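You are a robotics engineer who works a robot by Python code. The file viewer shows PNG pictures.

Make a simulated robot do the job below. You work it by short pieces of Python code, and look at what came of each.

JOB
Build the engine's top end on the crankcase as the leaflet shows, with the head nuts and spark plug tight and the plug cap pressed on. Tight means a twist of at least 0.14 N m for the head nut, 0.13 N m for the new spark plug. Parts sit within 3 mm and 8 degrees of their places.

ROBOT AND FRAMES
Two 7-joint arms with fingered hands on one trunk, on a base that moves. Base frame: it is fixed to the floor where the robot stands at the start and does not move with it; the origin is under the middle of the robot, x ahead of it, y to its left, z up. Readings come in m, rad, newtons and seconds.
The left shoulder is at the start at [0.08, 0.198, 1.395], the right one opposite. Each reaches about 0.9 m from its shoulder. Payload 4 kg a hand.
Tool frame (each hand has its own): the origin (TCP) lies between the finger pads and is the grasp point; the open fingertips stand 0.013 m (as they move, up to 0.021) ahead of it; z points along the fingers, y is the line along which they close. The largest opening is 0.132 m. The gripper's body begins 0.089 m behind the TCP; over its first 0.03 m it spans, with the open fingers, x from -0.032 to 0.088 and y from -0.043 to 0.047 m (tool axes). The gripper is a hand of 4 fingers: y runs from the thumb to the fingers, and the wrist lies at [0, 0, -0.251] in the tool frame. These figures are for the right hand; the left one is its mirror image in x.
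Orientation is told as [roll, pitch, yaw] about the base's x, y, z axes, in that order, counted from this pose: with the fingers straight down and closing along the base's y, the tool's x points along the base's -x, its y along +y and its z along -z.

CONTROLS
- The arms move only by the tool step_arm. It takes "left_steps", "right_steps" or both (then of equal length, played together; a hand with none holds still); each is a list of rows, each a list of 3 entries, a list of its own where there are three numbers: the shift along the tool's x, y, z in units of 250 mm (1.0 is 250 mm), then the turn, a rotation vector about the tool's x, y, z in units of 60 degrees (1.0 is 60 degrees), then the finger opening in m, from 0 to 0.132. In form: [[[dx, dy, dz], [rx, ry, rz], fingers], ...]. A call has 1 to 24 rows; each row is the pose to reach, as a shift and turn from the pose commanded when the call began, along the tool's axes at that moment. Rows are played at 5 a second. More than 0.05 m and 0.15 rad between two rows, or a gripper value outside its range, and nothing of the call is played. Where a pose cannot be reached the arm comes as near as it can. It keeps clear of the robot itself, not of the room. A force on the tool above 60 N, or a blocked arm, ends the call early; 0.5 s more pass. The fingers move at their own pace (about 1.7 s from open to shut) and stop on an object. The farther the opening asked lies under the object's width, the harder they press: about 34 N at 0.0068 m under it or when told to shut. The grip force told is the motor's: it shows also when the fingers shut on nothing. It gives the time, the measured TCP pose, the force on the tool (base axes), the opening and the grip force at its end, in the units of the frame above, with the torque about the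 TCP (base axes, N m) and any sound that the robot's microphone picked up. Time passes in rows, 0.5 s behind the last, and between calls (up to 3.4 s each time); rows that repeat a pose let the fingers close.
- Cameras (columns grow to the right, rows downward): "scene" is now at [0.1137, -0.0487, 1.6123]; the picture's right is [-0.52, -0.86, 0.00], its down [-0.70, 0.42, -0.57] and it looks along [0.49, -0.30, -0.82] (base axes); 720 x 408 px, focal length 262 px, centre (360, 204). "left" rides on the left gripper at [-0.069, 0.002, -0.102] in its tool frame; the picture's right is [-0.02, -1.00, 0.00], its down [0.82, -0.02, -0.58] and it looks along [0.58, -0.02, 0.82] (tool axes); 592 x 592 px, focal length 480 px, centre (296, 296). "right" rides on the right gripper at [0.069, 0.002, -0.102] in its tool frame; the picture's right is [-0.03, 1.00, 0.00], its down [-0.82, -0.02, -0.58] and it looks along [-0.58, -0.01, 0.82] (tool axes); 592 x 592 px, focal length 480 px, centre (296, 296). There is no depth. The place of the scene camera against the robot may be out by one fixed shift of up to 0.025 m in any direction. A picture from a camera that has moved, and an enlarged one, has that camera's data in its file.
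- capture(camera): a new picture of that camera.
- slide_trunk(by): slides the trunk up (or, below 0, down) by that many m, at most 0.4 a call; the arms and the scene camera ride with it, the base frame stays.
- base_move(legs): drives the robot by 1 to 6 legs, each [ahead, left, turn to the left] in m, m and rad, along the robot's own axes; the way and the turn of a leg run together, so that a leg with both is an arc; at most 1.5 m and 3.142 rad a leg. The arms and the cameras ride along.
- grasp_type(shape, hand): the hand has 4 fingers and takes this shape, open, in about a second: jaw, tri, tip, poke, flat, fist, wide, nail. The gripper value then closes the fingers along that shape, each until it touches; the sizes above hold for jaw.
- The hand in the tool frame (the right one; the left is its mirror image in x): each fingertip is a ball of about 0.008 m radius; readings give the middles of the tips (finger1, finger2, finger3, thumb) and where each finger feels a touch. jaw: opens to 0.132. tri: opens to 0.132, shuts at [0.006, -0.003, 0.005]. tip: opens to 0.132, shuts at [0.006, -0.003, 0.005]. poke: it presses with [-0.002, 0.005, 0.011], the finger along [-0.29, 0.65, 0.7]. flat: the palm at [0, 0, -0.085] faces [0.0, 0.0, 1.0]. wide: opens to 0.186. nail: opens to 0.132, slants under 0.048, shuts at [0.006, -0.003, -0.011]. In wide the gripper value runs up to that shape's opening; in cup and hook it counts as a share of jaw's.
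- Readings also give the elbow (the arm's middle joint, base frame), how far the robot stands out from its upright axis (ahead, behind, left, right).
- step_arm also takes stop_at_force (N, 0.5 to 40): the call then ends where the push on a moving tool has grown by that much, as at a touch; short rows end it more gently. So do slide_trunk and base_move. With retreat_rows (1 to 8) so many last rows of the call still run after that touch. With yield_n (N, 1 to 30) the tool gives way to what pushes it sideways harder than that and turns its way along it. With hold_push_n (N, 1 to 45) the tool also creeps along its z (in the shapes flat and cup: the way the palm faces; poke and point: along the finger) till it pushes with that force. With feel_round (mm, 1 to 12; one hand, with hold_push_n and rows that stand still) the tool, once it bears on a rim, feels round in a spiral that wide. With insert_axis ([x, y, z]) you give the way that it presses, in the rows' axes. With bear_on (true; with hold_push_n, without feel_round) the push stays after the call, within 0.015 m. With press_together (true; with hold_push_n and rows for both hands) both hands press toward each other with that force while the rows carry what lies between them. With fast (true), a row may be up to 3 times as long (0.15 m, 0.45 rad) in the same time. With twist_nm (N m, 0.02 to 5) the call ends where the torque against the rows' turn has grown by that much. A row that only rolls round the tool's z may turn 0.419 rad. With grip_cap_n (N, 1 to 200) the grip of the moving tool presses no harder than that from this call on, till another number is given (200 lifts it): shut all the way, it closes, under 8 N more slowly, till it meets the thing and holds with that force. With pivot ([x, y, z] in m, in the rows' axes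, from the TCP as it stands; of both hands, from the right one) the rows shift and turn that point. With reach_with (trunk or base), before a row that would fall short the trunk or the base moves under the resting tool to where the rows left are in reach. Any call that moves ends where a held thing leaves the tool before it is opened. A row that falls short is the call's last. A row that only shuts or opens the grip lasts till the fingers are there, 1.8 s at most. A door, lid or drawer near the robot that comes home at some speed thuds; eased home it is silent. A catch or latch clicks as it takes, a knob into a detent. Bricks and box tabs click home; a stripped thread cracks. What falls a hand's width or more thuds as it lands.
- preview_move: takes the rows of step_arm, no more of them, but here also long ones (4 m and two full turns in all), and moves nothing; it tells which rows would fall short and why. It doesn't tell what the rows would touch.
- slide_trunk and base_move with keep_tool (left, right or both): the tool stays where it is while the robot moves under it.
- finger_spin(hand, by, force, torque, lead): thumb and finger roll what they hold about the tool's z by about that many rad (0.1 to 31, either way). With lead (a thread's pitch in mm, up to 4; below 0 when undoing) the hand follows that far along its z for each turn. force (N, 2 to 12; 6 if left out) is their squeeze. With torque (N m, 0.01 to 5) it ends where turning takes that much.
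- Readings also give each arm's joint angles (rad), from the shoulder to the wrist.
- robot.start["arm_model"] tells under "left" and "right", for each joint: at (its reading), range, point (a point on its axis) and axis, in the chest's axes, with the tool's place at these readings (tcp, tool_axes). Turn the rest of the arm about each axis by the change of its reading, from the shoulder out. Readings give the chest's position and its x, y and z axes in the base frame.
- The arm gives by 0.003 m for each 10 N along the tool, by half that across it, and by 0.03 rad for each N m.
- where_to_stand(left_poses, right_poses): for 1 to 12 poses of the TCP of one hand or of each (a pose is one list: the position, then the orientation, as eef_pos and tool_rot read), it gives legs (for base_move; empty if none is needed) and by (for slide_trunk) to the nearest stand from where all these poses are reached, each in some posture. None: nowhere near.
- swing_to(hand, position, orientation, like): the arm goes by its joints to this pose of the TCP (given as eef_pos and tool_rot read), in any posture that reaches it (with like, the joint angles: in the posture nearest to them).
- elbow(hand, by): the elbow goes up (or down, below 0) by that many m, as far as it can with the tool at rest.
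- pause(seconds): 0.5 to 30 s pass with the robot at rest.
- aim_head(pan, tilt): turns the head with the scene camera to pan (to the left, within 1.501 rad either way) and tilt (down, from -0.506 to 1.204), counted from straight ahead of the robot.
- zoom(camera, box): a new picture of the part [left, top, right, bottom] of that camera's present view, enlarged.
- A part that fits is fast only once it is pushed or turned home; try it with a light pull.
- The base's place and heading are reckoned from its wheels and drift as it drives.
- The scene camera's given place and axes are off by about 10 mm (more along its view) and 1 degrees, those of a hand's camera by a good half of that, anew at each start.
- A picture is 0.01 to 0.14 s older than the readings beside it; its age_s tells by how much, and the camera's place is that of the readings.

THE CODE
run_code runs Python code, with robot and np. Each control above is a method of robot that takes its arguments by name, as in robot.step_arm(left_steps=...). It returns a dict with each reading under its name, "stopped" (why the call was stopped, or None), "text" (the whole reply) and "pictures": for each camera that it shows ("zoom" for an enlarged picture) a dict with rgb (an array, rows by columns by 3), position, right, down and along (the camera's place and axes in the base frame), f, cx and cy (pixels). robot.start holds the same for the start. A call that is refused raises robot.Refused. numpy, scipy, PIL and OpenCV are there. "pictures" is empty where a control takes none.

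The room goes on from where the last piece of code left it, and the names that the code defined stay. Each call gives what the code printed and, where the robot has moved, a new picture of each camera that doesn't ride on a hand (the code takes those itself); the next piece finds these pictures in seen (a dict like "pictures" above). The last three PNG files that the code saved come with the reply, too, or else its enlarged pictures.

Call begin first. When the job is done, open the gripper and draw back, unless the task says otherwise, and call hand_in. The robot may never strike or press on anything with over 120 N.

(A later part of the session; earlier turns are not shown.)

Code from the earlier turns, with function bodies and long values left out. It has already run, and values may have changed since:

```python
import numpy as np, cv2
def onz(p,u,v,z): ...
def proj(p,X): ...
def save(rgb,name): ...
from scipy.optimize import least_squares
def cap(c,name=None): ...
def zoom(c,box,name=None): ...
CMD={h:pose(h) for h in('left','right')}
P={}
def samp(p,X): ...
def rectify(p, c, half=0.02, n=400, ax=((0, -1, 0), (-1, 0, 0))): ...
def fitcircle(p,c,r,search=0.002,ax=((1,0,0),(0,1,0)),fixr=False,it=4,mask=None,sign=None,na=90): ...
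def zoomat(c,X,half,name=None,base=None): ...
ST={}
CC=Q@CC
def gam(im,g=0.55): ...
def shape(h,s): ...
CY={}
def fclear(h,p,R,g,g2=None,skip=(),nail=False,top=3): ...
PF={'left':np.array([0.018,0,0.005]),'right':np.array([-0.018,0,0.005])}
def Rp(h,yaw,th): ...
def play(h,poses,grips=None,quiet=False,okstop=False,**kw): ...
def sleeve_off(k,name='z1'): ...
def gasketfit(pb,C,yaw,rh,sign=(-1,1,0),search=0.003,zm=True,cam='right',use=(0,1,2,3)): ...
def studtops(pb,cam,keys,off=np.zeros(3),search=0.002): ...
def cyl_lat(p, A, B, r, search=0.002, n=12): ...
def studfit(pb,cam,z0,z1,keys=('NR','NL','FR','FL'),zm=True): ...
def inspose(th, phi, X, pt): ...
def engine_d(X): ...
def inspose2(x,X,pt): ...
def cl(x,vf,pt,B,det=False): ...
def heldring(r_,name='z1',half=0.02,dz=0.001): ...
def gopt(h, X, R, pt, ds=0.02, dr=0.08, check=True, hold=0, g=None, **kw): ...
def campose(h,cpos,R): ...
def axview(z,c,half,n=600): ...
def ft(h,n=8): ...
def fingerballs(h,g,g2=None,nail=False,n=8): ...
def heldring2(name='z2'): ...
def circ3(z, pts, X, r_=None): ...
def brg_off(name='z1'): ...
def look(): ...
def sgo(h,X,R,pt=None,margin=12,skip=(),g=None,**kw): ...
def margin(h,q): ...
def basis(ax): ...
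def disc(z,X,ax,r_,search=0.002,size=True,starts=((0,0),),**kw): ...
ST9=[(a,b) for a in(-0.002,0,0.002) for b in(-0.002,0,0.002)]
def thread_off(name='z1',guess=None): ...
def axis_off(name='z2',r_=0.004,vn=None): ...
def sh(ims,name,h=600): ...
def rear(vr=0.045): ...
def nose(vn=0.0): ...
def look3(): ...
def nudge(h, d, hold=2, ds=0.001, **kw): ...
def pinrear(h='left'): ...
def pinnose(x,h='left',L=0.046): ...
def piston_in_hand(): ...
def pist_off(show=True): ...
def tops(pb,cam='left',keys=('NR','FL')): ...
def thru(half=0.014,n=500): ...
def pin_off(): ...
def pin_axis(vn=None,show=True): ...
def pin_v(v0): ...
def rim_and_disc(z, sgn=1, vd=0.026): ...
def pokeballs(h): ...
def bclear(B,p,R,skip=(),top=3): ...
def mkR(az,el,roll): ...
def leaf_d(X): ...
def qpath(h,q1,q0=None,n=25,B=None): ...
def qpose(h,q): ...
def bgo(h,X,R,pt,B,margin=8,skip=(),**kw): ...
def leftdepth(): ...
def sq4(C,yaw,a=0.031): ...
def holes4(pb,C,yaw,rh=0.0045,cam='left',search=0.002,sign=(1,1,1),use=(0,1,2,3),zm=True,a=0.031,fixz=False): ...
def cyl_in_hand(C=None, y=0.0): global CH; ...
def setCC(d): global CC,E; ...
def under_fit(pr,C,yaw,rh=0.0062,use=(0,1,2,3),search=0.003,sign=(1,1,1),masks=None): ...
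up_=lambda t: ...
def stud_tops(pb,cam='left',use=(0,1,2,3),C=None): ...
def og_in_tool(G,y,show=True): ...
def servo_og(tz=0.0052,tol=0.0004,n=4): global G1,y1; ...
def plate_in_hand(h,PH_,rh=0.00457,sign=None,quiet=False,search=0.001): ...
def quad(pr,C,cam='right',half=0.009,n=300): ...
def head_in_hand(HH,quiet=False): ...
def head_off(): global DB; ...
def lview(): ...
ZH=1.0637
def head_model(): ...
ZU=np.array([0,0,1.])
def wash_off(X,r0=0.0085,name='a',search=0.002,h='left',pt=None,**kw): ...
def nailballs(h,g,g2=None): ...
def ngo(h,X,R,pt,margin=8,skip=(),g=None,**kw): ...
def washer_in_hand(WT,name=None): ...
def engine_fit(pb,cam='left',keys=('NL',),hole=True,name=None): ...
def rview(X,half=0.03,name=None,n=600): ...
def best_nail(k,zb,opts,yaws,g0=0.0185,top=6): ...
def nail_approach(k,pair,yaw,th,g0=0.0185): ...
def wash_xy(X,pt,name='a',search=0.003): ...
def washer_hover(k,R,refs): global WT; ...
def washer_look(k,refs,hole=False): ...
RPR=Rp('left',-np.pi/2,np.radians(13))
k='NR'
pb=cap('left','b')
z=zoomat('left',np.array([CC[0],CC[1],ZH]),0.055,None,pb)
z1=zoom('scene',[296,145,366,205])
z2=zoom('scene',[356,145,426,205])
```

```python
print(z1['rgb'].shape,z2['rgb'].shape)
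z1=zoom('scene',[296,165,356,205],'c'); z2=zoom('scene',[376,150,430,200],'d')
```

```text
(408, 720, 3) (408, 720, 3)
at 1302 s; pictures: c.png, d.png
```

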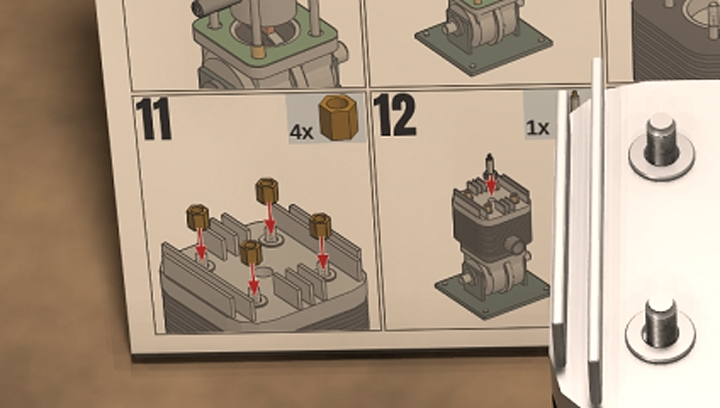

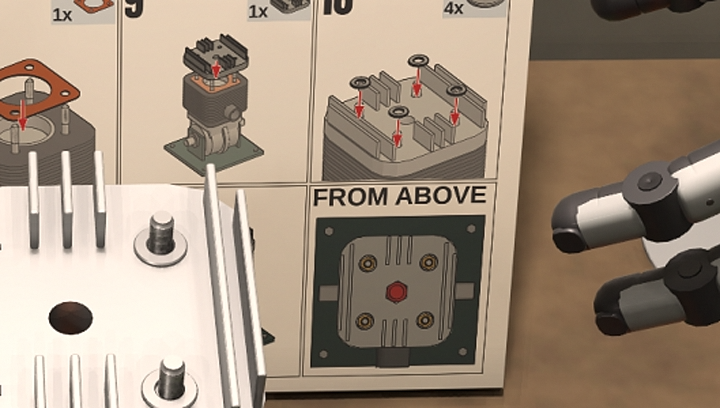

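```python
shape('left','tip')
R=Rp('left',-np.pi/2,np.radians(20))
gopt('left',np.array([0.60,0.2,1.02]),R,np.zeros(3))
gopt('left',np.array([0.575,0.235,0.94]),R,np.zeros(3),hold=2,g=0.10)
pb=cap('left','b')
def hexfit(z,X,af=0.013,ang0=None,search=0.0015,Rn=None,side=None,sign=None):
    # fit the top hexagon of a nut: returns centre, angle of a flat's normal (mod 60 deg), score
    Rn=np.eye(3) if Rn is None else Rn; best=None
    s=np.linspace(-0.33,0.33,7)*af/np.sqrt(3)
    def sc(x):
        a=x[2]+np.arange(6)*np.pi/3; n=np.stack([np.cos(a),np.sin(a),0*a],1); t=np.stack([-np.sin(a),np.cos(a),0*a],1)
        Q=np.array([x[0],x[1],0])+n[:,None,:]*af/2+t[:,None,:]*s[None,:,None]
        I1=samp(z,X+(Q+n[:,None,:]*0.0002)@Rn.T); I0=samp(z,X+(Q-n[:,None,:]*0.0002)@Rn.T)
        return np.sqrt(np.linalg.norm((I1-I0).mean(1),axis=1)).sum()
    for a in (np.radians(np.arange(0,60,4)) if ang0 is None else ang0+np.radians(np.arange(-8,9,2))):
        for dx in np.arange(-search,search+1e-9,0.0003):
            for dy in np.arange(-search,search+1e-9,0.0003):
                v=sc([dx,dy,a])
                if best is None or v>best[0]: best=(v,dx,dy,a)
    from scipy.optimize import minimize
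    so=minimize(lambda y:-sc([y[0]*1e-3,y[1]*1e-3,y[2]/10]),[best[1]*1e3,best[2]*1e3,best[3]*10],method='Nelder-Mead',options=dict(xatol=0.02,fatol=0.01,initial_simplex=np.array([best[1]*1e3,best[2]*1e3,best[3]*10])+np.vstack([np.zeros(3),np.eye(3)*0.2])))
    return X+Rn@np.array([so.x[0]*1e-3,so.x[1]*1e-3,0]),so.x[2]/10%(np.pi/3),-so.fun
ims=[]; NA={}
for k in ('n1','n2','n3','n4'):
    try:
        z=zoomat('left',P[k],0.016,None,pb); ims.append(rectify(z,P[k],0.012,400))
        c,a,s=hexfit(z,P[k]); NA[k]=a; print(k,c.round(4),'%.1f'%np.degrees(a),'%.1f'%s)
    except Exception as e: print(k,e)
sh(ims,'a',400)
```

```text
L t=1304.5 pos [0.6002 0.202  1.0198] rpy [ 0.001 -0.352 -1.573] F [0.2 0.5 0.4]  T [-0.    0.05  0.  ] w 0.1309 gf 0.1
L t=1306.7 pos [0.5752 0.2341 0.9415] rpy [-0.002 -0.349 -1.574] F [ 0.2 -0.6  0.2] mF [ 0.3   0.08 -0.26] T [-0.03  0.02  0.02] w 0.0972 gf 0.2
n1 [0.5537 0.2783 0.8709] 35.4 49.5
n2 [0.5695 0.2156 0.8711] 24.9 59.7
n3 [0.5482 0.1786 0.8712] 48.1 54.3
n4 [0.6073 0.1438 0.8709] 28.0 19.8
at 1307 s; pictures: scene, b.png, a.png
```

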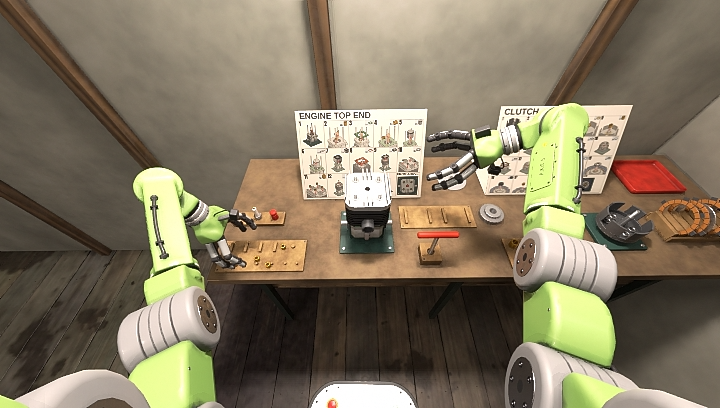

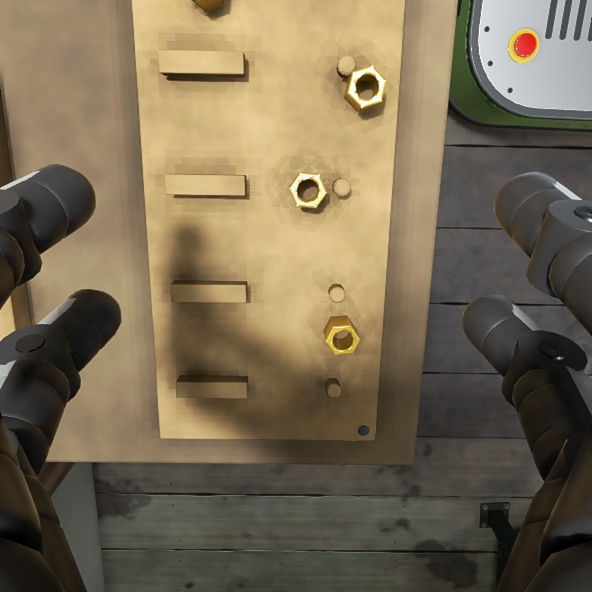

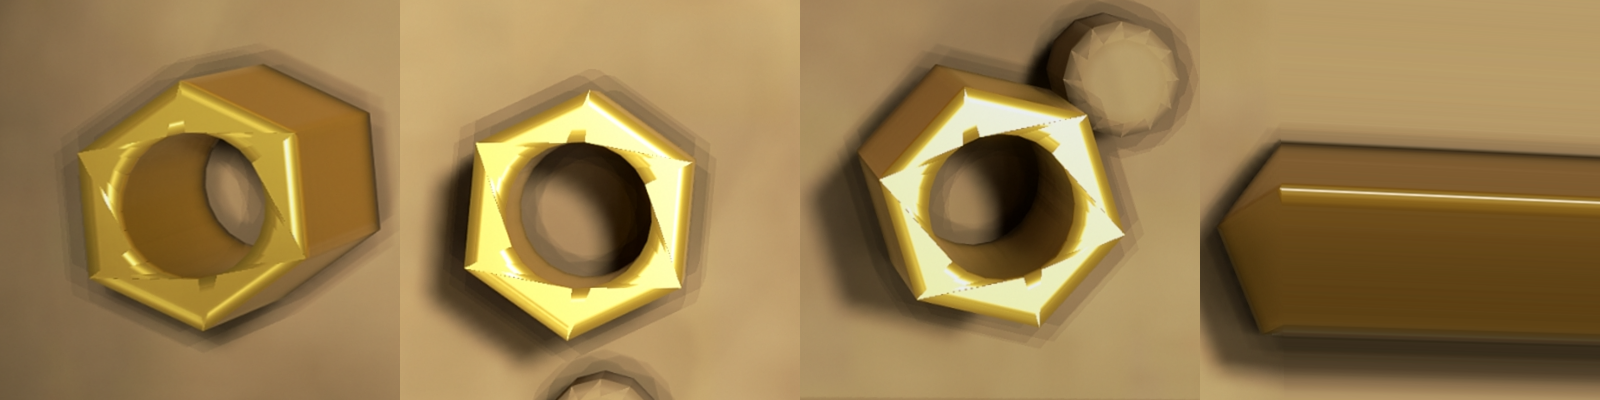

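```python
P['n1']=np.array([0.5538,0.2779,0.871]); P['n2']=np.array([0.570,0.215,0.871]); P['n3']=np.array([0.5484,0.1783,0.871])
for k in ('n1','n2','n3'):
    for j in (-1,0,1):
        yaw=NA[k]-np.pi/2-np.pi/3*(j+0)
        for th in (15,20):
            R=Rp('left',yaw,np.radians(th)); p=P[k]-[0,0,0.003]-R@PF['left']
            print(k,'%.0f'%np.degrees(yaw),th,min(fclear('left',p,R,g,g2,skip=(k,),top=1)[0] for g,g2 in((0.024,0.024),(0.013,0.013),(0.011,0.0))))
for k in ('NR','FR','NL','FL'):
  for zc in (1.087,1.084):
    for th in (15,20):
        o=[]
        for yaw in range(-135,-44,15):
            R=Rp('left',np.radians(yaw),np.radians(th)); p=np.array([*ST[k][:2],zc])-R@PF['left']
            o.append(min(fclear('left',p,R,g,g2,skip=('st'+k,),top=1)[0][0] for g,g2 in((0.02,0.02),(0.013,0.013),(0.011,0.0))))
        print(k,zc,th,o)
```

```text
n1 5 15 (-2.4, 'peg1')
n1 5 20 (-2.4, 'peg1')
n1 -55 15 (0.4, 'board')
n1 -55 20 (0.4, 'board')
n1 -115 15 (0.4, 'board')
n1 -115 20 (0.4, 'board')
n2 -5 15 (0.4, 'board')
n2 -5 20 (0.4, 'board')
n2 -65 15 (-3.7, 'peg2')
n2 -65 20 (-3.7, 'peg2')
n2 -125 15 (-1.7, 'n3')
n2 -125 20 (-1.3, 'peg2')
n3 18 15 (-2.3, 'peg3')
n3 18 20 (-2.3, 'peg3')
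n3 -42 15 (-0.5, 'n2')
n3 -42 20 (-0.9, 'n2')
n3 -102 15 (-0.5, 'peg3')
n3 -102 20 (-0.8, 'peg3')
NR 1.087 15 [-2.2, 0.1, 3.8, 7.5, 3.8, 0.1, -2.2]
NR 1.087 20 [-2.2, 0.1, 3.8, 8.0, 3.8, 0.1, -2.2]
NR 1.084 15 [-4.7, -1.4, 2.7, 5.6, 1.8, -1.4, -4.7]
NR 1.084 20 [-4.7, -1.4, 2.7, 7.3, 2.7, -1.4, -4.7]
FR 1.087 15 [-2.3, -0.1, 3.5, 7.8, 3.5, -0.1, -2.3]
FR 1.087 20 [-2.3, -0.1, 3.5, 7.8, 3.5, -0.1, -2.3]
FR 1.084 15 [-4.9, -1.7, 1.9, 5.8, 2.4, -1.7, -4.9]
FR 1.084 20 [-4.9, -1.7, 2.4, 7.0, 2.4, -1.7, -4.9]
NL 1.087 15 [-2.3, -0.1, 3.5, 4.6, 3.5, -0.1, -2.3]
NL 1.087 20 [-2.3, -0.1, 3.5, 7.6, 3.5, -0.1, -2.3]
NL 1.084 15 [-4.9, -2.0, 1.6, 1.6, 1.6, -2.0, -4.9]
NL 1.084 20 [-4.9, -2.1, 1.8, 4.6, 1.8, -2.1, -4.9]
FL 1.087 15 [-2.2, 0.1, 3.8, 4.6, 3.8, 0.1, -2.2]
FL 1.087 20 [-2.2, 0.1, 3.7, 7.6, 3.7, 0.1, -2.2]
FL 1.084 15 [-4.7, -1.8, 1.6, 1.6, 1.6, -1.8, -4.7]
FL 1.084 20 [-4.7, -1.9, 2.0, 4.6, 2.1, -1.9, -4.7]
at 1307 s; pictures: none, as the robot has not moved
```

```python
PFL=PF['left']; THN=np.radians(18)
def nut_off(k,name=None,search=0.0015):
    pb=cap('left'); z=zoomat('left',P[k],0.016,None,pb); tp,tR=pb['tool']
    c,a,s=hexfit(z,P[k],ang0=NA[k],search=search); d=c-(tp+tR@PFL)
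    print(k,c.round(4),'ang %.1f sc %.0f'%(np.degrees(a),s),'off',(d*1e3).round(2))
    if name: save(gam(z['rgb'],0.8),name+'.png')
    return c,a,d
def nut_approach(k,yaw,g0=0.024,depth=0.0025):
    R=Rp('left',yaw,THN)
    sgo('left',P[k]+[0,0,0.06],R,PFL,margin=10,g=g0)
    sgo('left',P[k]+[0,0,0.022],R,PFL,margin=4,g=g0,ds=0.012,hold=3)
    c,a,d=nut_off(k,search=0.0024)
    nudge('left',[d[0],d[1],d[2]+0.009],ds=0.004,hold=2,stop_at_force=2.5,quiet=True); c,a,d=nut_off(k)
    nudge('left',[d[0],d[1],d[2]-depth],ds=0.003,hold=2,stop_at_force=2.5); c,a,d=nut_off(k,'a'); cap('left','b')
    return R,d
k='n1'; R,d=nut_approach(k,NA[k]-np.pi/2-np.pi/3)
```

```text
L t=1308.0 pos [0.5466 0.2647 0.9406] rpy [ 0.003 -0.309 -2.003] F [-0.  -0.7  0.9]  T [-0.02 -0.01  0.02] w 0.0349 gf 2.5
L t=1309.8 pos [0.5485 0.2634 0.9037] rpy [-0.005 -0.311 -1.996] F [ 0.1 -0.1  0. ] mF [-0.34 -0.18 -0.33] T [-0.02 -0.   -0.01] w 0.0232 gf 0.0
n1 [0.5553 0.2792 0.871 ] ang 35.4 sc 58 off [  0.29   1.54 -22.53]
n1 [0.5538 0.2788 0.871 ] ang 35.1 sc 59 off [ 0.13  0.25 -9.46]
L t=1312.6 pos [0.5475 0.2649 0.8795] rpy [-0.005 -0.311 -1.996] F [-0.1 -0.5  0.7] mF [ 0.16 -0.82  1.23] T [ 0.01 -0.01  0.  ] w 0.0236 gf 0.2
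   | left_touch: [-, [0.0238, 0.0195, 0.014], [0.023, -0.0193, 0.0129], -]
n1 [0.5542 0.2786 0.871 ] ang 35.4 sc 63 off [ 0.05 -0.24  1.73]
at 1313 s; pictures: scene, a.png, b.png
```

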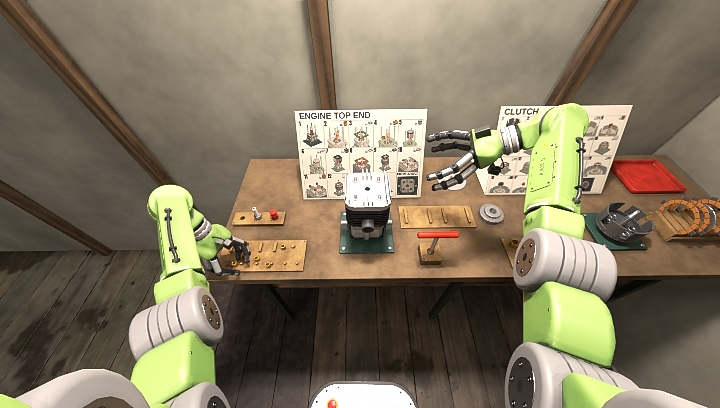

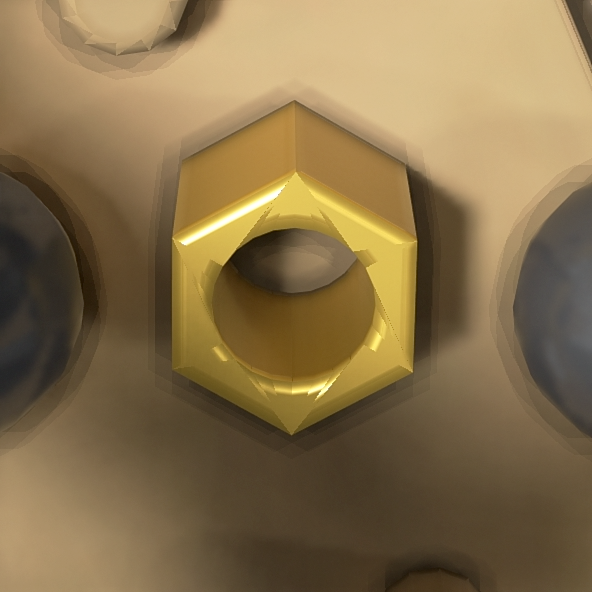

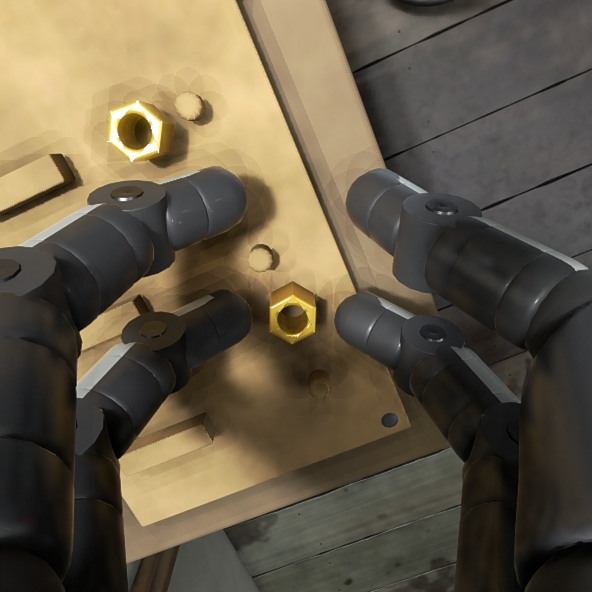

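```python
nudge('left',[0,0,0.0007],hold=1,quiet=True)
play('left',[CMD['left']]*3,0.0,grip_cap_n=9)
pb0=cap('left'); z0=zoomat('left',P[k],0.016,None,pb0)
nudge('left',[0,0,0.03],ds=0.006,hold=2)
pb=cap('left','b'); tp,tR=pb['tool']; z=zoomat('left',tp+tR@PFL,0.016,None,pb); sh([z0['rgb'],z['rgb']],'a')
X=tp+tR@PFL+[0,0,0.002]
c,a,s=hexfit(z,X,ang0=NA[k]); print((tR.T@(c-tp)*1e3).round(2),np.degrees(a),s)
```

```text
L t=1314.7 pos [0.5473 0.2651 0.8794] rpy [-0.005 -0.311 -1.996] F [-0.7 -0.2  1.1] mF [-0.12 -0.07  1.62] T [ 0.03 -0.01  0.01] w 0.0003 gf 8.8
   | left_touch: [-, [0.0191, 0.0068, 0.005], [0.0179, -0.0063, 0.0061], -]
L t=1316.2 pos [0.5492 0.2646 0.9082] rpy [-0.005 -0.311 -1.996] F [-0.2  0.3  0.2] mF [-0.22  0.01 -0.43] T [0.01 0.   0.03] w 0.001 gf 8.6
   | left_touch: [-, [0.0182, 0.0073, 0.0051], [0.018, -0.0061, 0.0052], -]
[17.07  0.76  3.19] 37.664410204518006 41.90105438232422
at 1316 s; pictures: scene, b.png, a.png
```

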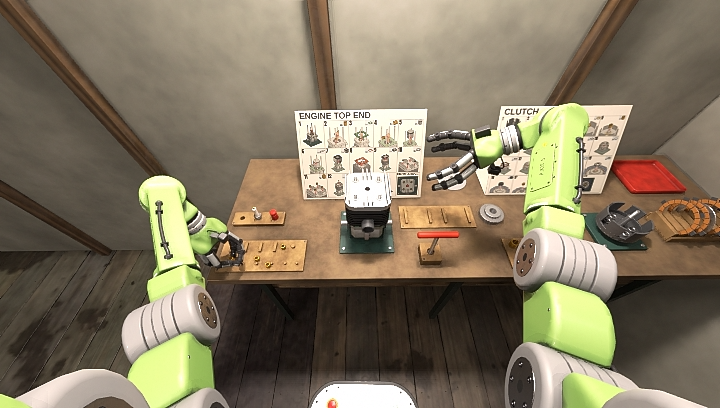

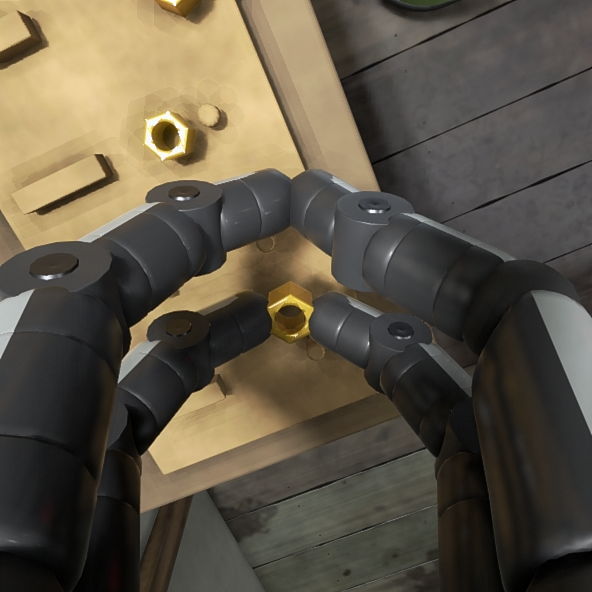

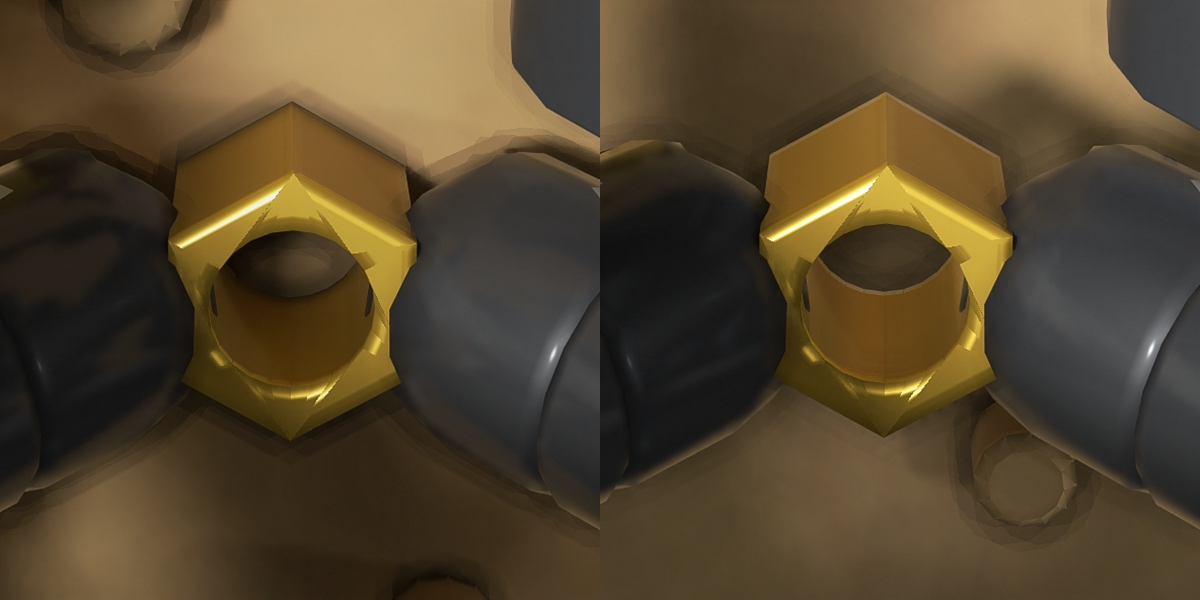

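```python
CY.pop('n1',None)
DN=np.array([np.sin(THN),0,np.cos(THN)])
NT=np.array([0.0167,0.0006,0.0027]); NB=NT+0.014*DN
RNU=Rp('left',-np.pi/2,THN)
def nut_look(k,refs=('FL','NL'),hole=False,name='a',pr=True):
    pb=cap('left'); o=engine_fit(pb,keys=refs,hole=hole); tp,tR=pb['tool']; d=ST[k]+o-(tp+tR@NB); print('to go',(d*1e3).round(2))
    z=zoomat('left',tp+tR@(NT+NB)/2,0.017,None,pb); sh([gam(z['rgb'],0.6),rview(ST[k]+[0,0,0.005])],name); return d
def nut_hover(k,R,refs=('FL','NL'),hole=False):
    sgo('left',np.array([0.60,0.2,0.97]),R,NB,margin=10)
    sgo('left',np.array([0.63,0.13,1.03]),R,NB,margin=10)
    sgo('left',np.array([0.64,0.07,1.115]),R,NB,margin=10)
    sgo('left',ST[k]+[0,0,0.035],R,NB,margin=8,ds=0.025)
    sgo('left',ST[k]+[0,0,0.014],R,NB,margin=4,ds=0.008,hold=2)
    cap('left','b'); d=nut_look(k,refs,hole)
    assert np.hypot(d[0],d[1])<0.005 and -0.019<d[2]<-0.009
    nudge('left',[d[0],d[1],d[2]+0.004],ds=0.002,hold=2,stop_at_force=2.5)
    return nut_look(k,refs,hole)
k='NR'; d=nut_hover(k,RNU)
```

```text
L t=1317.7 pos [0.5986 0.1844 0.9928] rpy [-0.006 -0.314 -1.568] F [ 0.  -0.1 -0.2]  T [0.01 0.01 0.04] w 0.001 gf 9.2
   | left_touch: [-, [0.0172, 0.0071, 0.0051], [0.0181, -0.0055, 0.0051], -]
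L t=1319.2 pos [0.6275 0.1143 1.0538] rpy [ 0.001 -0.316 -1.572] F [ 0.  -0.1 -0.2]  T [0.02 0.01 0.  ] w 0.001 gf 9.1
   | left_touch: [-, [0.0186, 0.007, 0.0047], [0.018, -0.0063, 0.0053], -]
L t=1320.6 pos [0.6409 0.0558 1.1358] rpy [ 0.001 -0.316 -1.572] F [-0.1  0.3 -0.5]  T [-0.01 -0.01 -0.03] w 0.001 gf 8.7
   | left_touch: [-, [0.0182, 0.0078, 0.0047], [0.0184, -0.0063, 0.0052], -]
L t=1323.7 pos [ 0.6371 -0.1627  1.1343] rpy [ 0.001 -0.316 -1.572] F [-0.7  0.2  0. ]  T [0.   0.03 0.01] w 0.0009 gf 8.9
   | left_touch: [-, [0.0182, 0.0077, 0.0044], [0.0181, -0.0049, 0.0049], -]
L t=1324.9 pos [ 0.6373 -0.1601  1.1124] rpy [ 0.001 -0.318 -1.572] F [0.3 0.1 0.1] mF [-0.08  0.07 -0.12] T [ 0.   -0.02  0.01] w 0.0009 gf 8.8
   | left_touch: [-, [0.0182, 0.0081, 0.0047], [0.0177, -0.0042, 0.0048], -]
engine off [ 1.24  5.29 -5.72] res 1.08 [('FL', 3.02, 0.029), ('NL', 2.96, 0.008)]
to go [  0.8    3.67 -19.13]
Traceback (most recent call last):
  File "code304", line 18, in <module>
    k='NR'; d=nut_hover(k,RNU)
              ~~~~~~~~~^^^^^^^
  File "code304", line 15, in nut_hover
    assert np.hypot(d[0],d[1])<0.005 and -0.019<d[2]<-0.009
           ^^^^^^^^^^^^^^^^^^^^^^^^^^^^^^^^^^^^^^^^^^^^^^^^
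AssertionError
at 1325 s; pictures: scene, b.png, a.png
```

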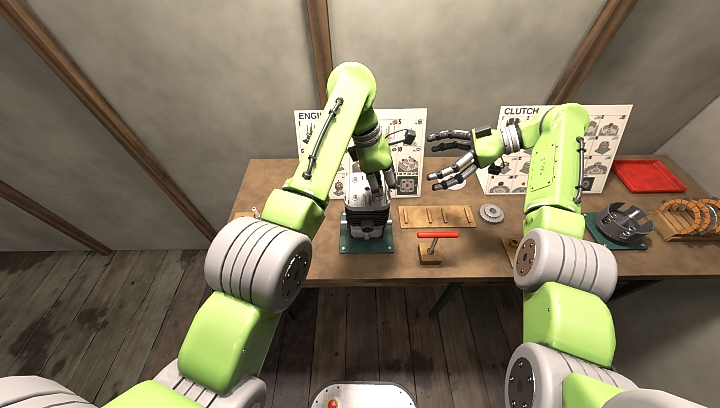

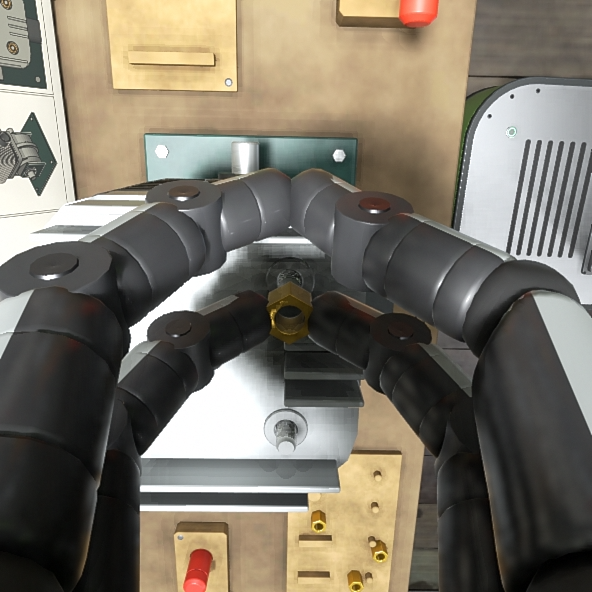

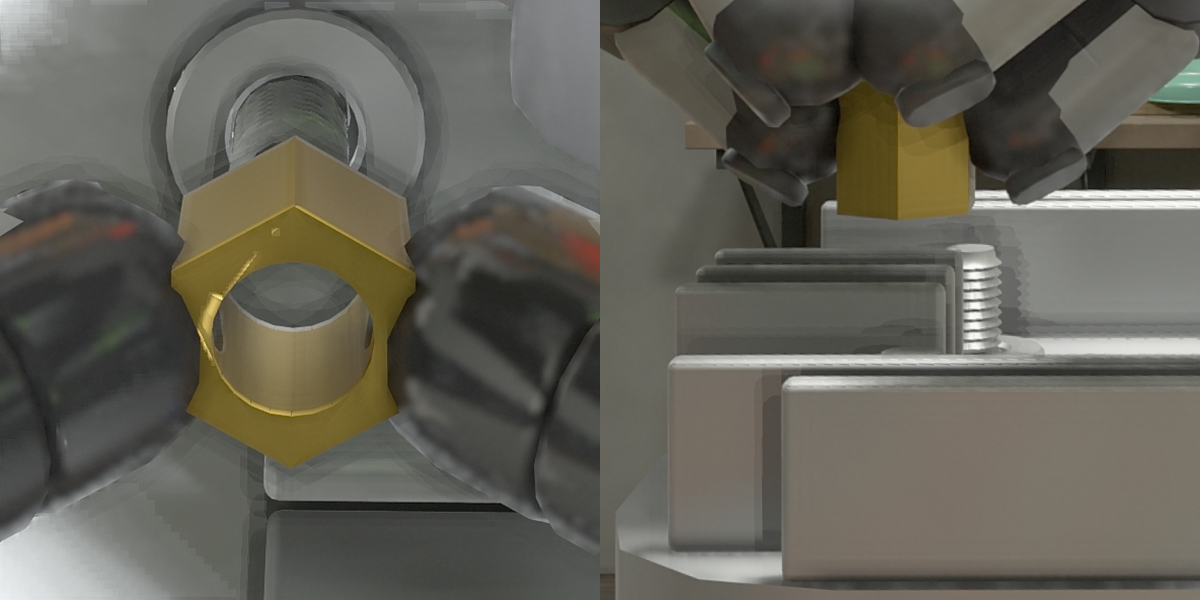

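```python
ZW=1.0660
def eng_fit2(pb,studs=(),washers=(),hole=False,cam='left',quiet=False):
    ob=[]; info=[]
    for k in studs:
        X=ST[k].copy(); zl=zoomat(cam,X,0.009,None,pb); c,rr,e=disc(zl,X,ZU,0.003,0.0015,size=False,starts=ST9); ob.append((X,proj(pb,c))); info.append((k,round(float(rr)*1e3,2),round(float(e)*1e3,3)))
    for k in washers:
        X=np.array([*ST[k][:2],ZW]); zl=zoomat(cam,X,0.014,None,pb); a0=np.arctan2(*(pb['position']-X)[[1,0]]); best=None
        for s in ST9:
            c,rr,e=fitcircle(zl,X+[s[0],s[1],0],0.0087,0.0015,fixr=True,mask=lambda t:np.cos(t-a0)>0.05)
            c,rr,e=fitcircle(zl,c,0.0087,0.0006,fixr=True,mask=lambda t:np.cos(t-a0)>0.05)
            if best is None or e<best[0]: best=(e,c)
        ob.append((X,proj(pb,best[1]))); info.append(('w'+k,round(float(best[0])*1e3,3)))
    if hole:
        X=np.array([CC[0],CC[1],ZH]); zl=zoomat(cam,X,0.014,None,pb); c,rr,e=disc(zl,X,ZU,0.0072,0.002,size=False,starts=ST9); ob.append((X,proj(pb,c))); info.append(('hole',round(float(rr)*1e3,2),round(float(e)*1e3,3)))
    f=lambda x:np.concatenate([proj(pb,X+x)-uv for X,uv in ob]+[[x[2]*600]])
    so=least_squares(f,np.zeros(3),x_scale=1e-3)
    if not quiet: print('engine off',(so.x*1e3).round(2),'res %.2f'%np.abs(so.fun[:-1]).max(),info,[((onz(pb,uv,X[2])-X)[:2]*1e3).round(2) for X,uv in ob])
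    return so.x
def nut_look(k,refs=('NL',),hole=False,name='a'):
    pb=cap('left'); o=eng_fit2(pb,refs,(k,),hole); tp,tR=pb['tool']; d=ST[k]+o-(tp+tR@NB); print('to go',(d*1e3).round(2))
    z=zoomat('left',tp+tR@(NT+NB)/2,0.017,None,pb); sh([gam(z['rgb'],0.6),rview(ST[k]+[0,0,0.005])],name); return d
d=nut_look(k)
assert np.hypot(d[0],d[1])<0.004 and -0.019<d[2]<-0.009
nudge('left',[d[0],d[1],d[2]+0.004],ds=0.002,hold=2,stop_at_force=2.5)
d=nut_look(k)
```

```text
Traceback (most recent call last):
  File "code305", line 22, in <module>
    d=nut_look(k)
  File "code305", line 20, in nut_look
    pb=cap('left'); o=eng_fit2(pb,refs,(k,),hole); tp,tR=pb['tool']; d=ST[k]+o-(tp+tR@NB); print('to go',(d*1e3).round(2))
                      ~~~~~~~~^^^^^^^^^^^^^^^^^^^
  File "code305", line 17, in eng_fit2
    if not quiet: print('engine off',(so.x*1e3).round(2),'res %.2f'%np.abs(so.fun[:-1]).max(),info,[((onz(pb,uv,X[2])-X)[:2]*1e3).round(2) for X,uv in ob])
                                                                                                      ~~~^^^^^^^^^^^^
TypeError: onz() missing 1 required positional argument: 'z'
at 1325 s; pictures: 2832_zoom.png, 2833_zoom.png
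```

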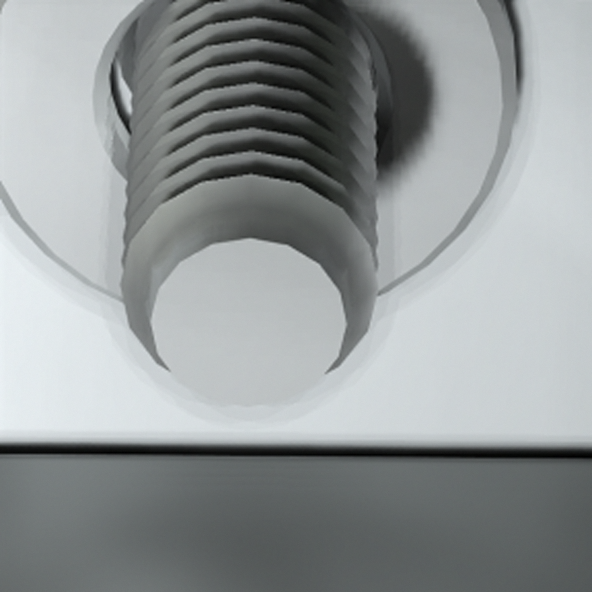

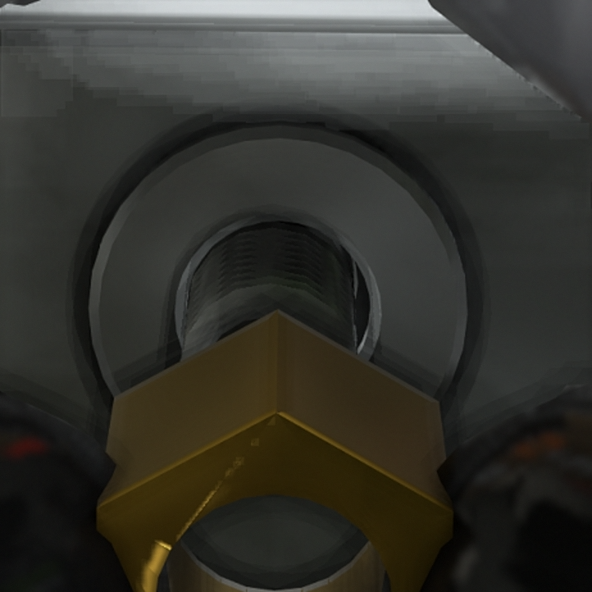

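```python
def eng_fit2(pb,studs=(),washers=(),hole=False,cam='left',quiet=False):
    ob=[]; info=[]
    for k in studs:
        X=ST[k].copy(); zl=zoomat(cam,X,0.009,None,pb); c,rr,e=disc(zl,X,ZU,0.003,0.0015,size=False,starts=ST9); ob.append((X,proj(pb,c),c-X)); info.append((k,round(float(rr)*1e3,2),round(float(e)*1e3,3)))
    for k in washers:
        X=np.array([*ST[k][:2],1.0644]); zl=zoomat(cam,X,0.014,None,pb); a0=np.arctan2(*(pb['position']-X)[[1,0]]); best=None
        for s in ST9:
            c,rr,e=fitcircle(zl,X+[s[0],s[1],0],0.0085,0.0015,fixr=True,mask=lambda t:np.cos(t-a0)>0.05)
            c,rr,e=fitcircle(zl,c,0.0085,0.0006,fixr=True,mask=lambda t:np.cos(t-a0)>0.05)
            if best is None or e<best[0]: best=(e,c)
        ob.append((X,proj(pb,best[1]),best[1]-X)); info.append(('w'+k,round(float(best[0])*1e3,3)))
    if hole:
        X=np.array([CC[0],CC[1],ZH]); zl=zoomat(cam,X,0.014,None,pb); c,rr,e=disc(zl,X,ZU,0.0072,0.002,size=False,starts=ST9); ob.append((X,proj(pb,c),c-X)); info.append(('hole',round(float(rr)*1e3,2),round(float(e)*1e3,3)))
    f=lambda x:np.concatenate([proj(pb,X+x)-uv for X,uv,_ in ob]+[[x[2]*600]])
    so=least_squares(f,np.zeros(3),x_scale=1e-3)
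    if not quiet: print('engine off',(so.x*1e3).round(2),'res %.2f'%np.abs(so.fun[:-1]).max(),info,[(d[:2]*1e3).round(2) for _,_,d in ob])
    return so.x
d=nut_look(k)
assert np.hypot(d[0],d[1])<0.004 and -0.019<d[2]<-0.009
nudge('left',[d[0],d[1],d[2]+0.004],ds=0.002,hold=2,stop_at_force=2.5)
d=nut_look(k)
```

```text
engine off [0.44 0.5  0.41] res 2.53 [('NL', 2.96, 0.01), ('wNR', 0.021)] [array([1.39, 0.83]), array([-0.45,  0.56])]
to go [  0.    -1.13 -13.  ]
L t=1326.5 pos [ 0.6367 -0.1607  1.1047] rpy [ 0.001 -0.316 -1.572] F [-1.4  0.3 -0.6] mF [-0.04  0.1  -0.16] T [ 0.   -0.01 -0.03] w 0.0009 gf 8.7
   | left_touch: [-, [0.0177, 0.0082, 0.0056], [0.0181, -0.0043, 0.0053], -]
engine off [0.49 0.97 0.66] res 0.22 [('NL', 2.98, 0.009), ('wNR', 0.019)] [array([0.55, 1.55]), array([0.43, 1.09])]
to go [ 0.59 -0.25 -4.83]
at 1327 s; pictures: scene, a.png
```

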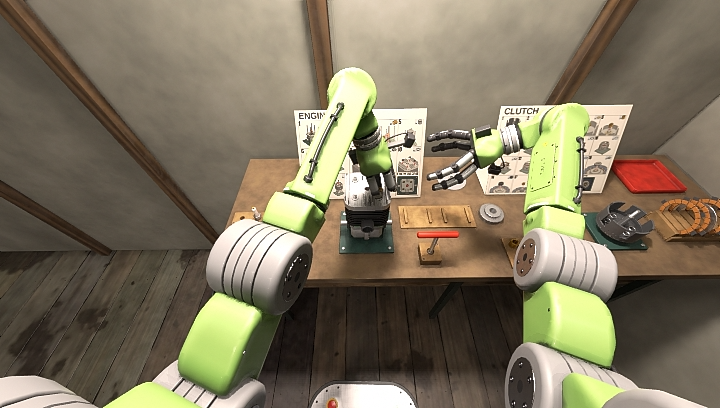

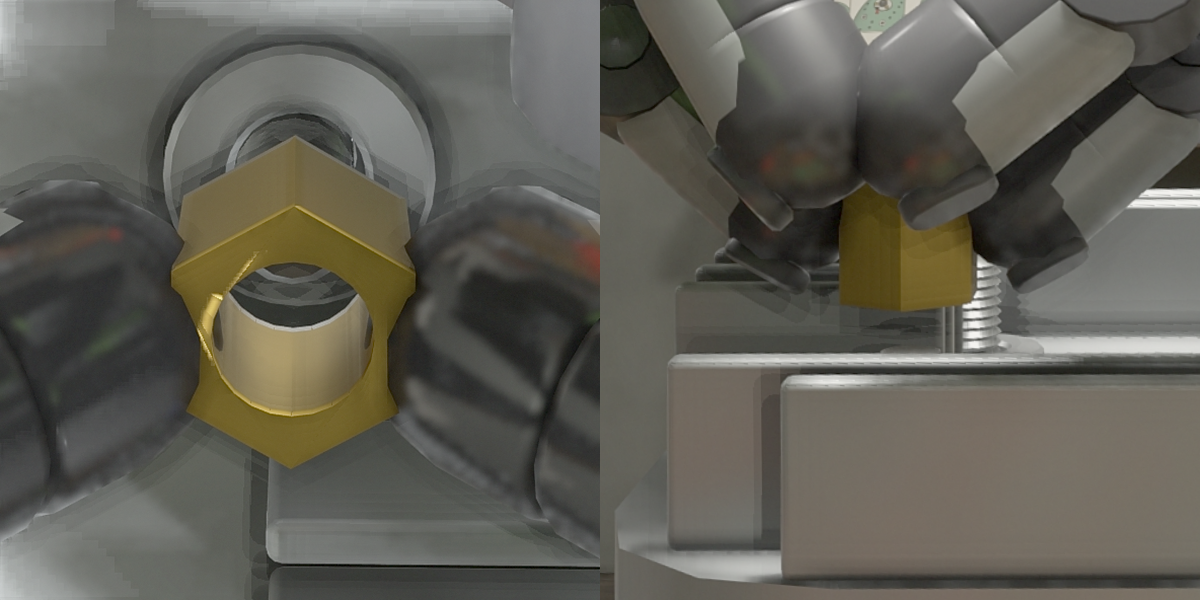

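```python
z0=CMD['left'][0][2]
r=nudge('left',[-0.0002,0,-0.008],ds=0.0006,hold=1,stop_at_force=3)
print('went',(CMD['left'][0][2]-z0)*1e3)
d=nut_look(k)
```

```text
L t=1329.7 pos [ 0.6349 -0.1614  1.0965] rpy [ 0.001 -0.316 -1.572] F [ 1.   1.1 -0.1]  T [-0.01 -0.    0.01] w 0.0009 gf 9.2
   | left_touch: [-, [0.0172, 0.0075, 0.005], [0.0185, -0.0047, 0.0054], -]
went -8.000000000000007
engine off [-0.76  1.14 -0.45] res 0.73 [('NL', 2.98, 0.01), ('wNR', 0.008)] [array([-0.51,  0.72]), array([-1.  ,  1.04])]
to go [0.96 0.72 2.63]
at 1330 s; pictures: scene, a.png
```

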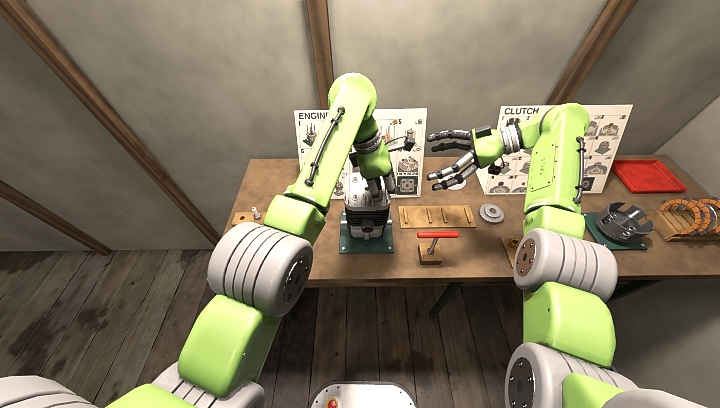

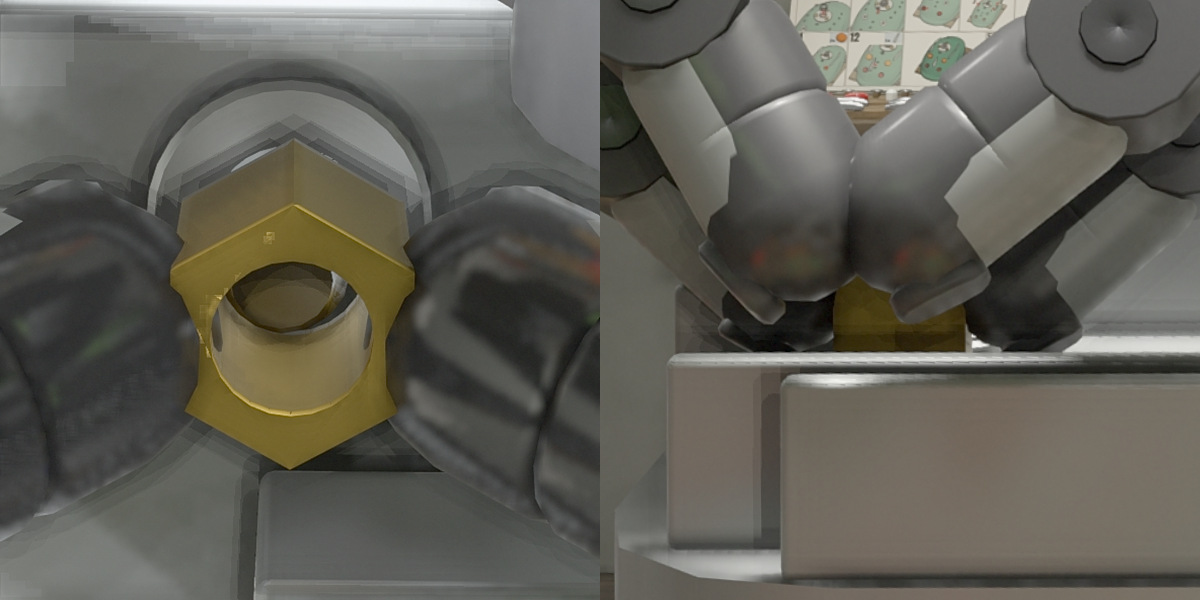

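```python
nudge('left',[0.0005,0.0005,0],hold=1,quiet=True)
z0=CMD['left'][0][2]
r=nudge('left',[0,0,-0.004],ds=0.0005,hold=2,stop_at_force=3)
print('went',(CMD['left'][0][2]-z0)*1e3)
d=nut_look(k)
```

```text
L t=1332.5 pos [ 0.6363 -0.1611  1.0922] rpy [ 0.001 -0.316 -1.572] F [-0.   0.5  0.8] mF [ 0.16  0.56 -0.15] T [0.01 0.   0.02] w 0.0009 gf 9.3
   | left_touch: [-, [0.018, 0.0086, 0.0054], [0.018, -0.0048, 0.0047], -]
went -4.0000000000000036
engine off [-0.09  1.42 -0.17] res 0.78 [('NL', 2.98, 0.01), ('wNR', 0.008)] [array([0.17, 1.26]), array([-0.34,  1.38])]
to go [0.6  0.57 6.48]
at 1333 s; pictures: scene, a.png
```

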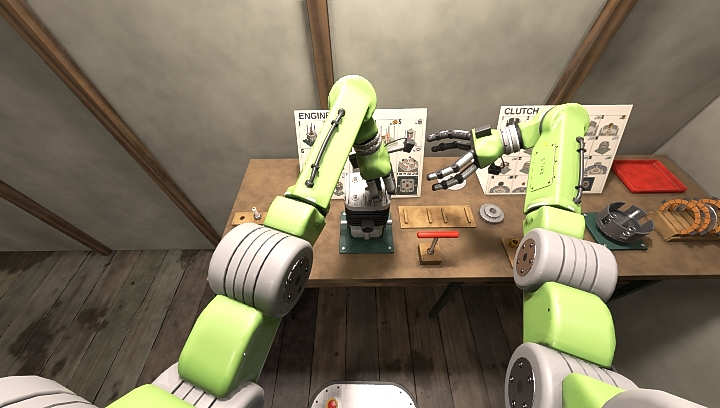

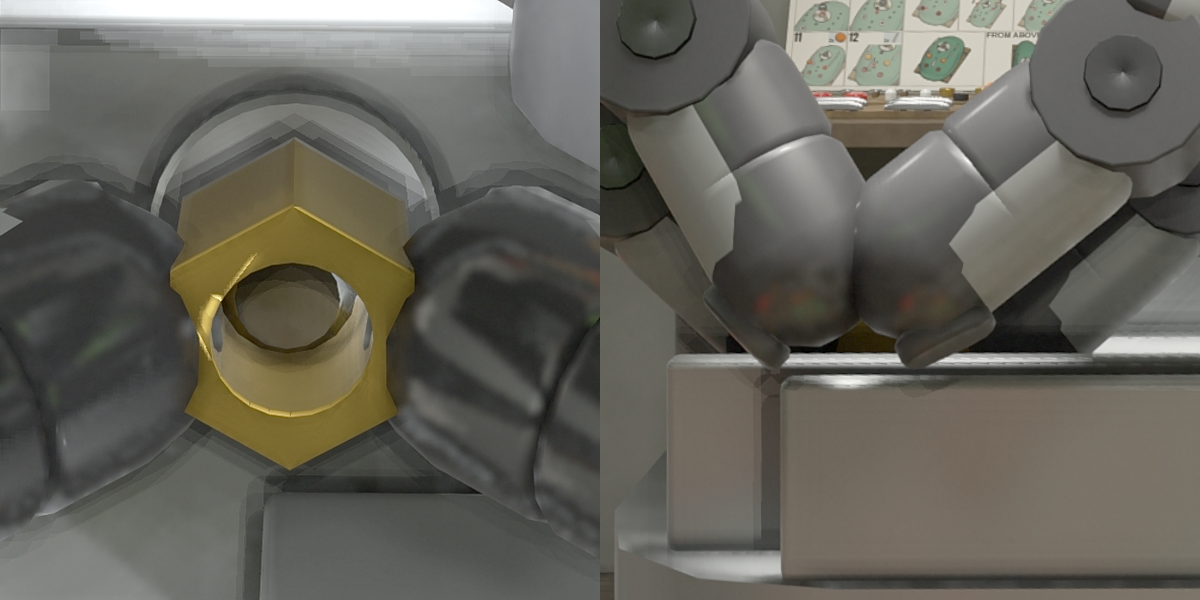

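```python
z0=CMD['left'][0][2]
r=nudge('left',[0.0002,0.0002,-0.0035],ds=0.0005,hold=2,stop_at_force=3)
print('went',(CMD['left'][0][2]-z0)*1e3)
d=nut_look(k)
```

```text
(cmd reset; err 0.0030 0.002)
L t=1334.8 pos [ 0.6358 -0.16    1.089 ] rpy [ 0.001 -0.316 -1.572] F [-1.6 -0.2  0.8]  T [ 0.03 -0.02  0.01] w 0.001 gf 9.0
   | left_touch: [-, [0.0181, 0.0084, 0.0052], [0.018, -0.0043, 0.0042], -] | stopped in row 9 (left hand): the force on the tool changed by as much as was asked; the commanded pose now lies on the row's line, as far along as the tool got
went -3.1255879250837726
engine off [-0.74  2.05 -1.15] res 0.84 [('NL', 2.95, 0.009), ('wNR', 0.007)] [array([-0.47,  0.98]), array([-1.  ,  1.78])]
to go [0.25 0.25 8.77]
at 1335 s; pictures: scene, a.png
```

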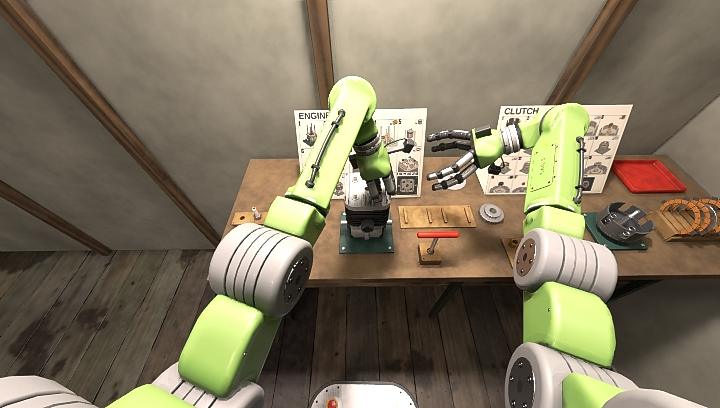

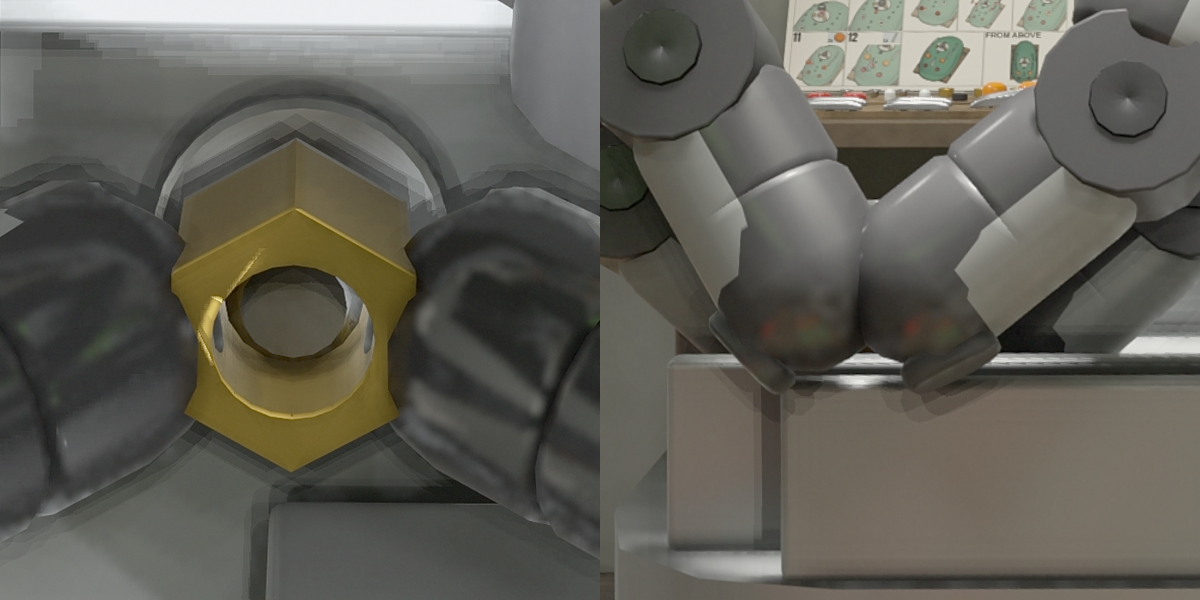

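```python
play('left',[CMD['left']]*2,0.021)
nudge('left',[0,0,0.035],ds=0.005)
pb=cap('left','b'); X=np.array([*ST['NR'][:2],1.0825]); z=zoomat('left',X,0.016,None,pb); sh([gam(z['rgb'],0.6),rview(ST['NR']+[0,0,0.005])],'a')
print(hexfit(z,X,search=0.0021))
```

```text
L t=1336.0 pos [ 0.6359 -0.1602  1.0888] rpy [ 0.001 -0.316 -1.572] F [-0.3  0.4 -0.3] mF [-0.01  0.06  0.44] T [0.01 0.01 0.  ] w 0.0214 gf 0.0
L t=1337.9 pos [ 0.6364 -0.1606  1.1264] rpy [ 0.001 -0.316 -1.572] F [ 0.3 -0.2  0.1] mF [-0.37 -0.06  0.44] T [ 0.01  0.   -0.02] w 0.0214 gf 0.0
(array([ 0.6378, -0.1454,  1.0825]), np.float64(0.0010274287272606763), np.float64(44.220733642578125))
at 1338 s; pictures: scene, b.png, a.png
```

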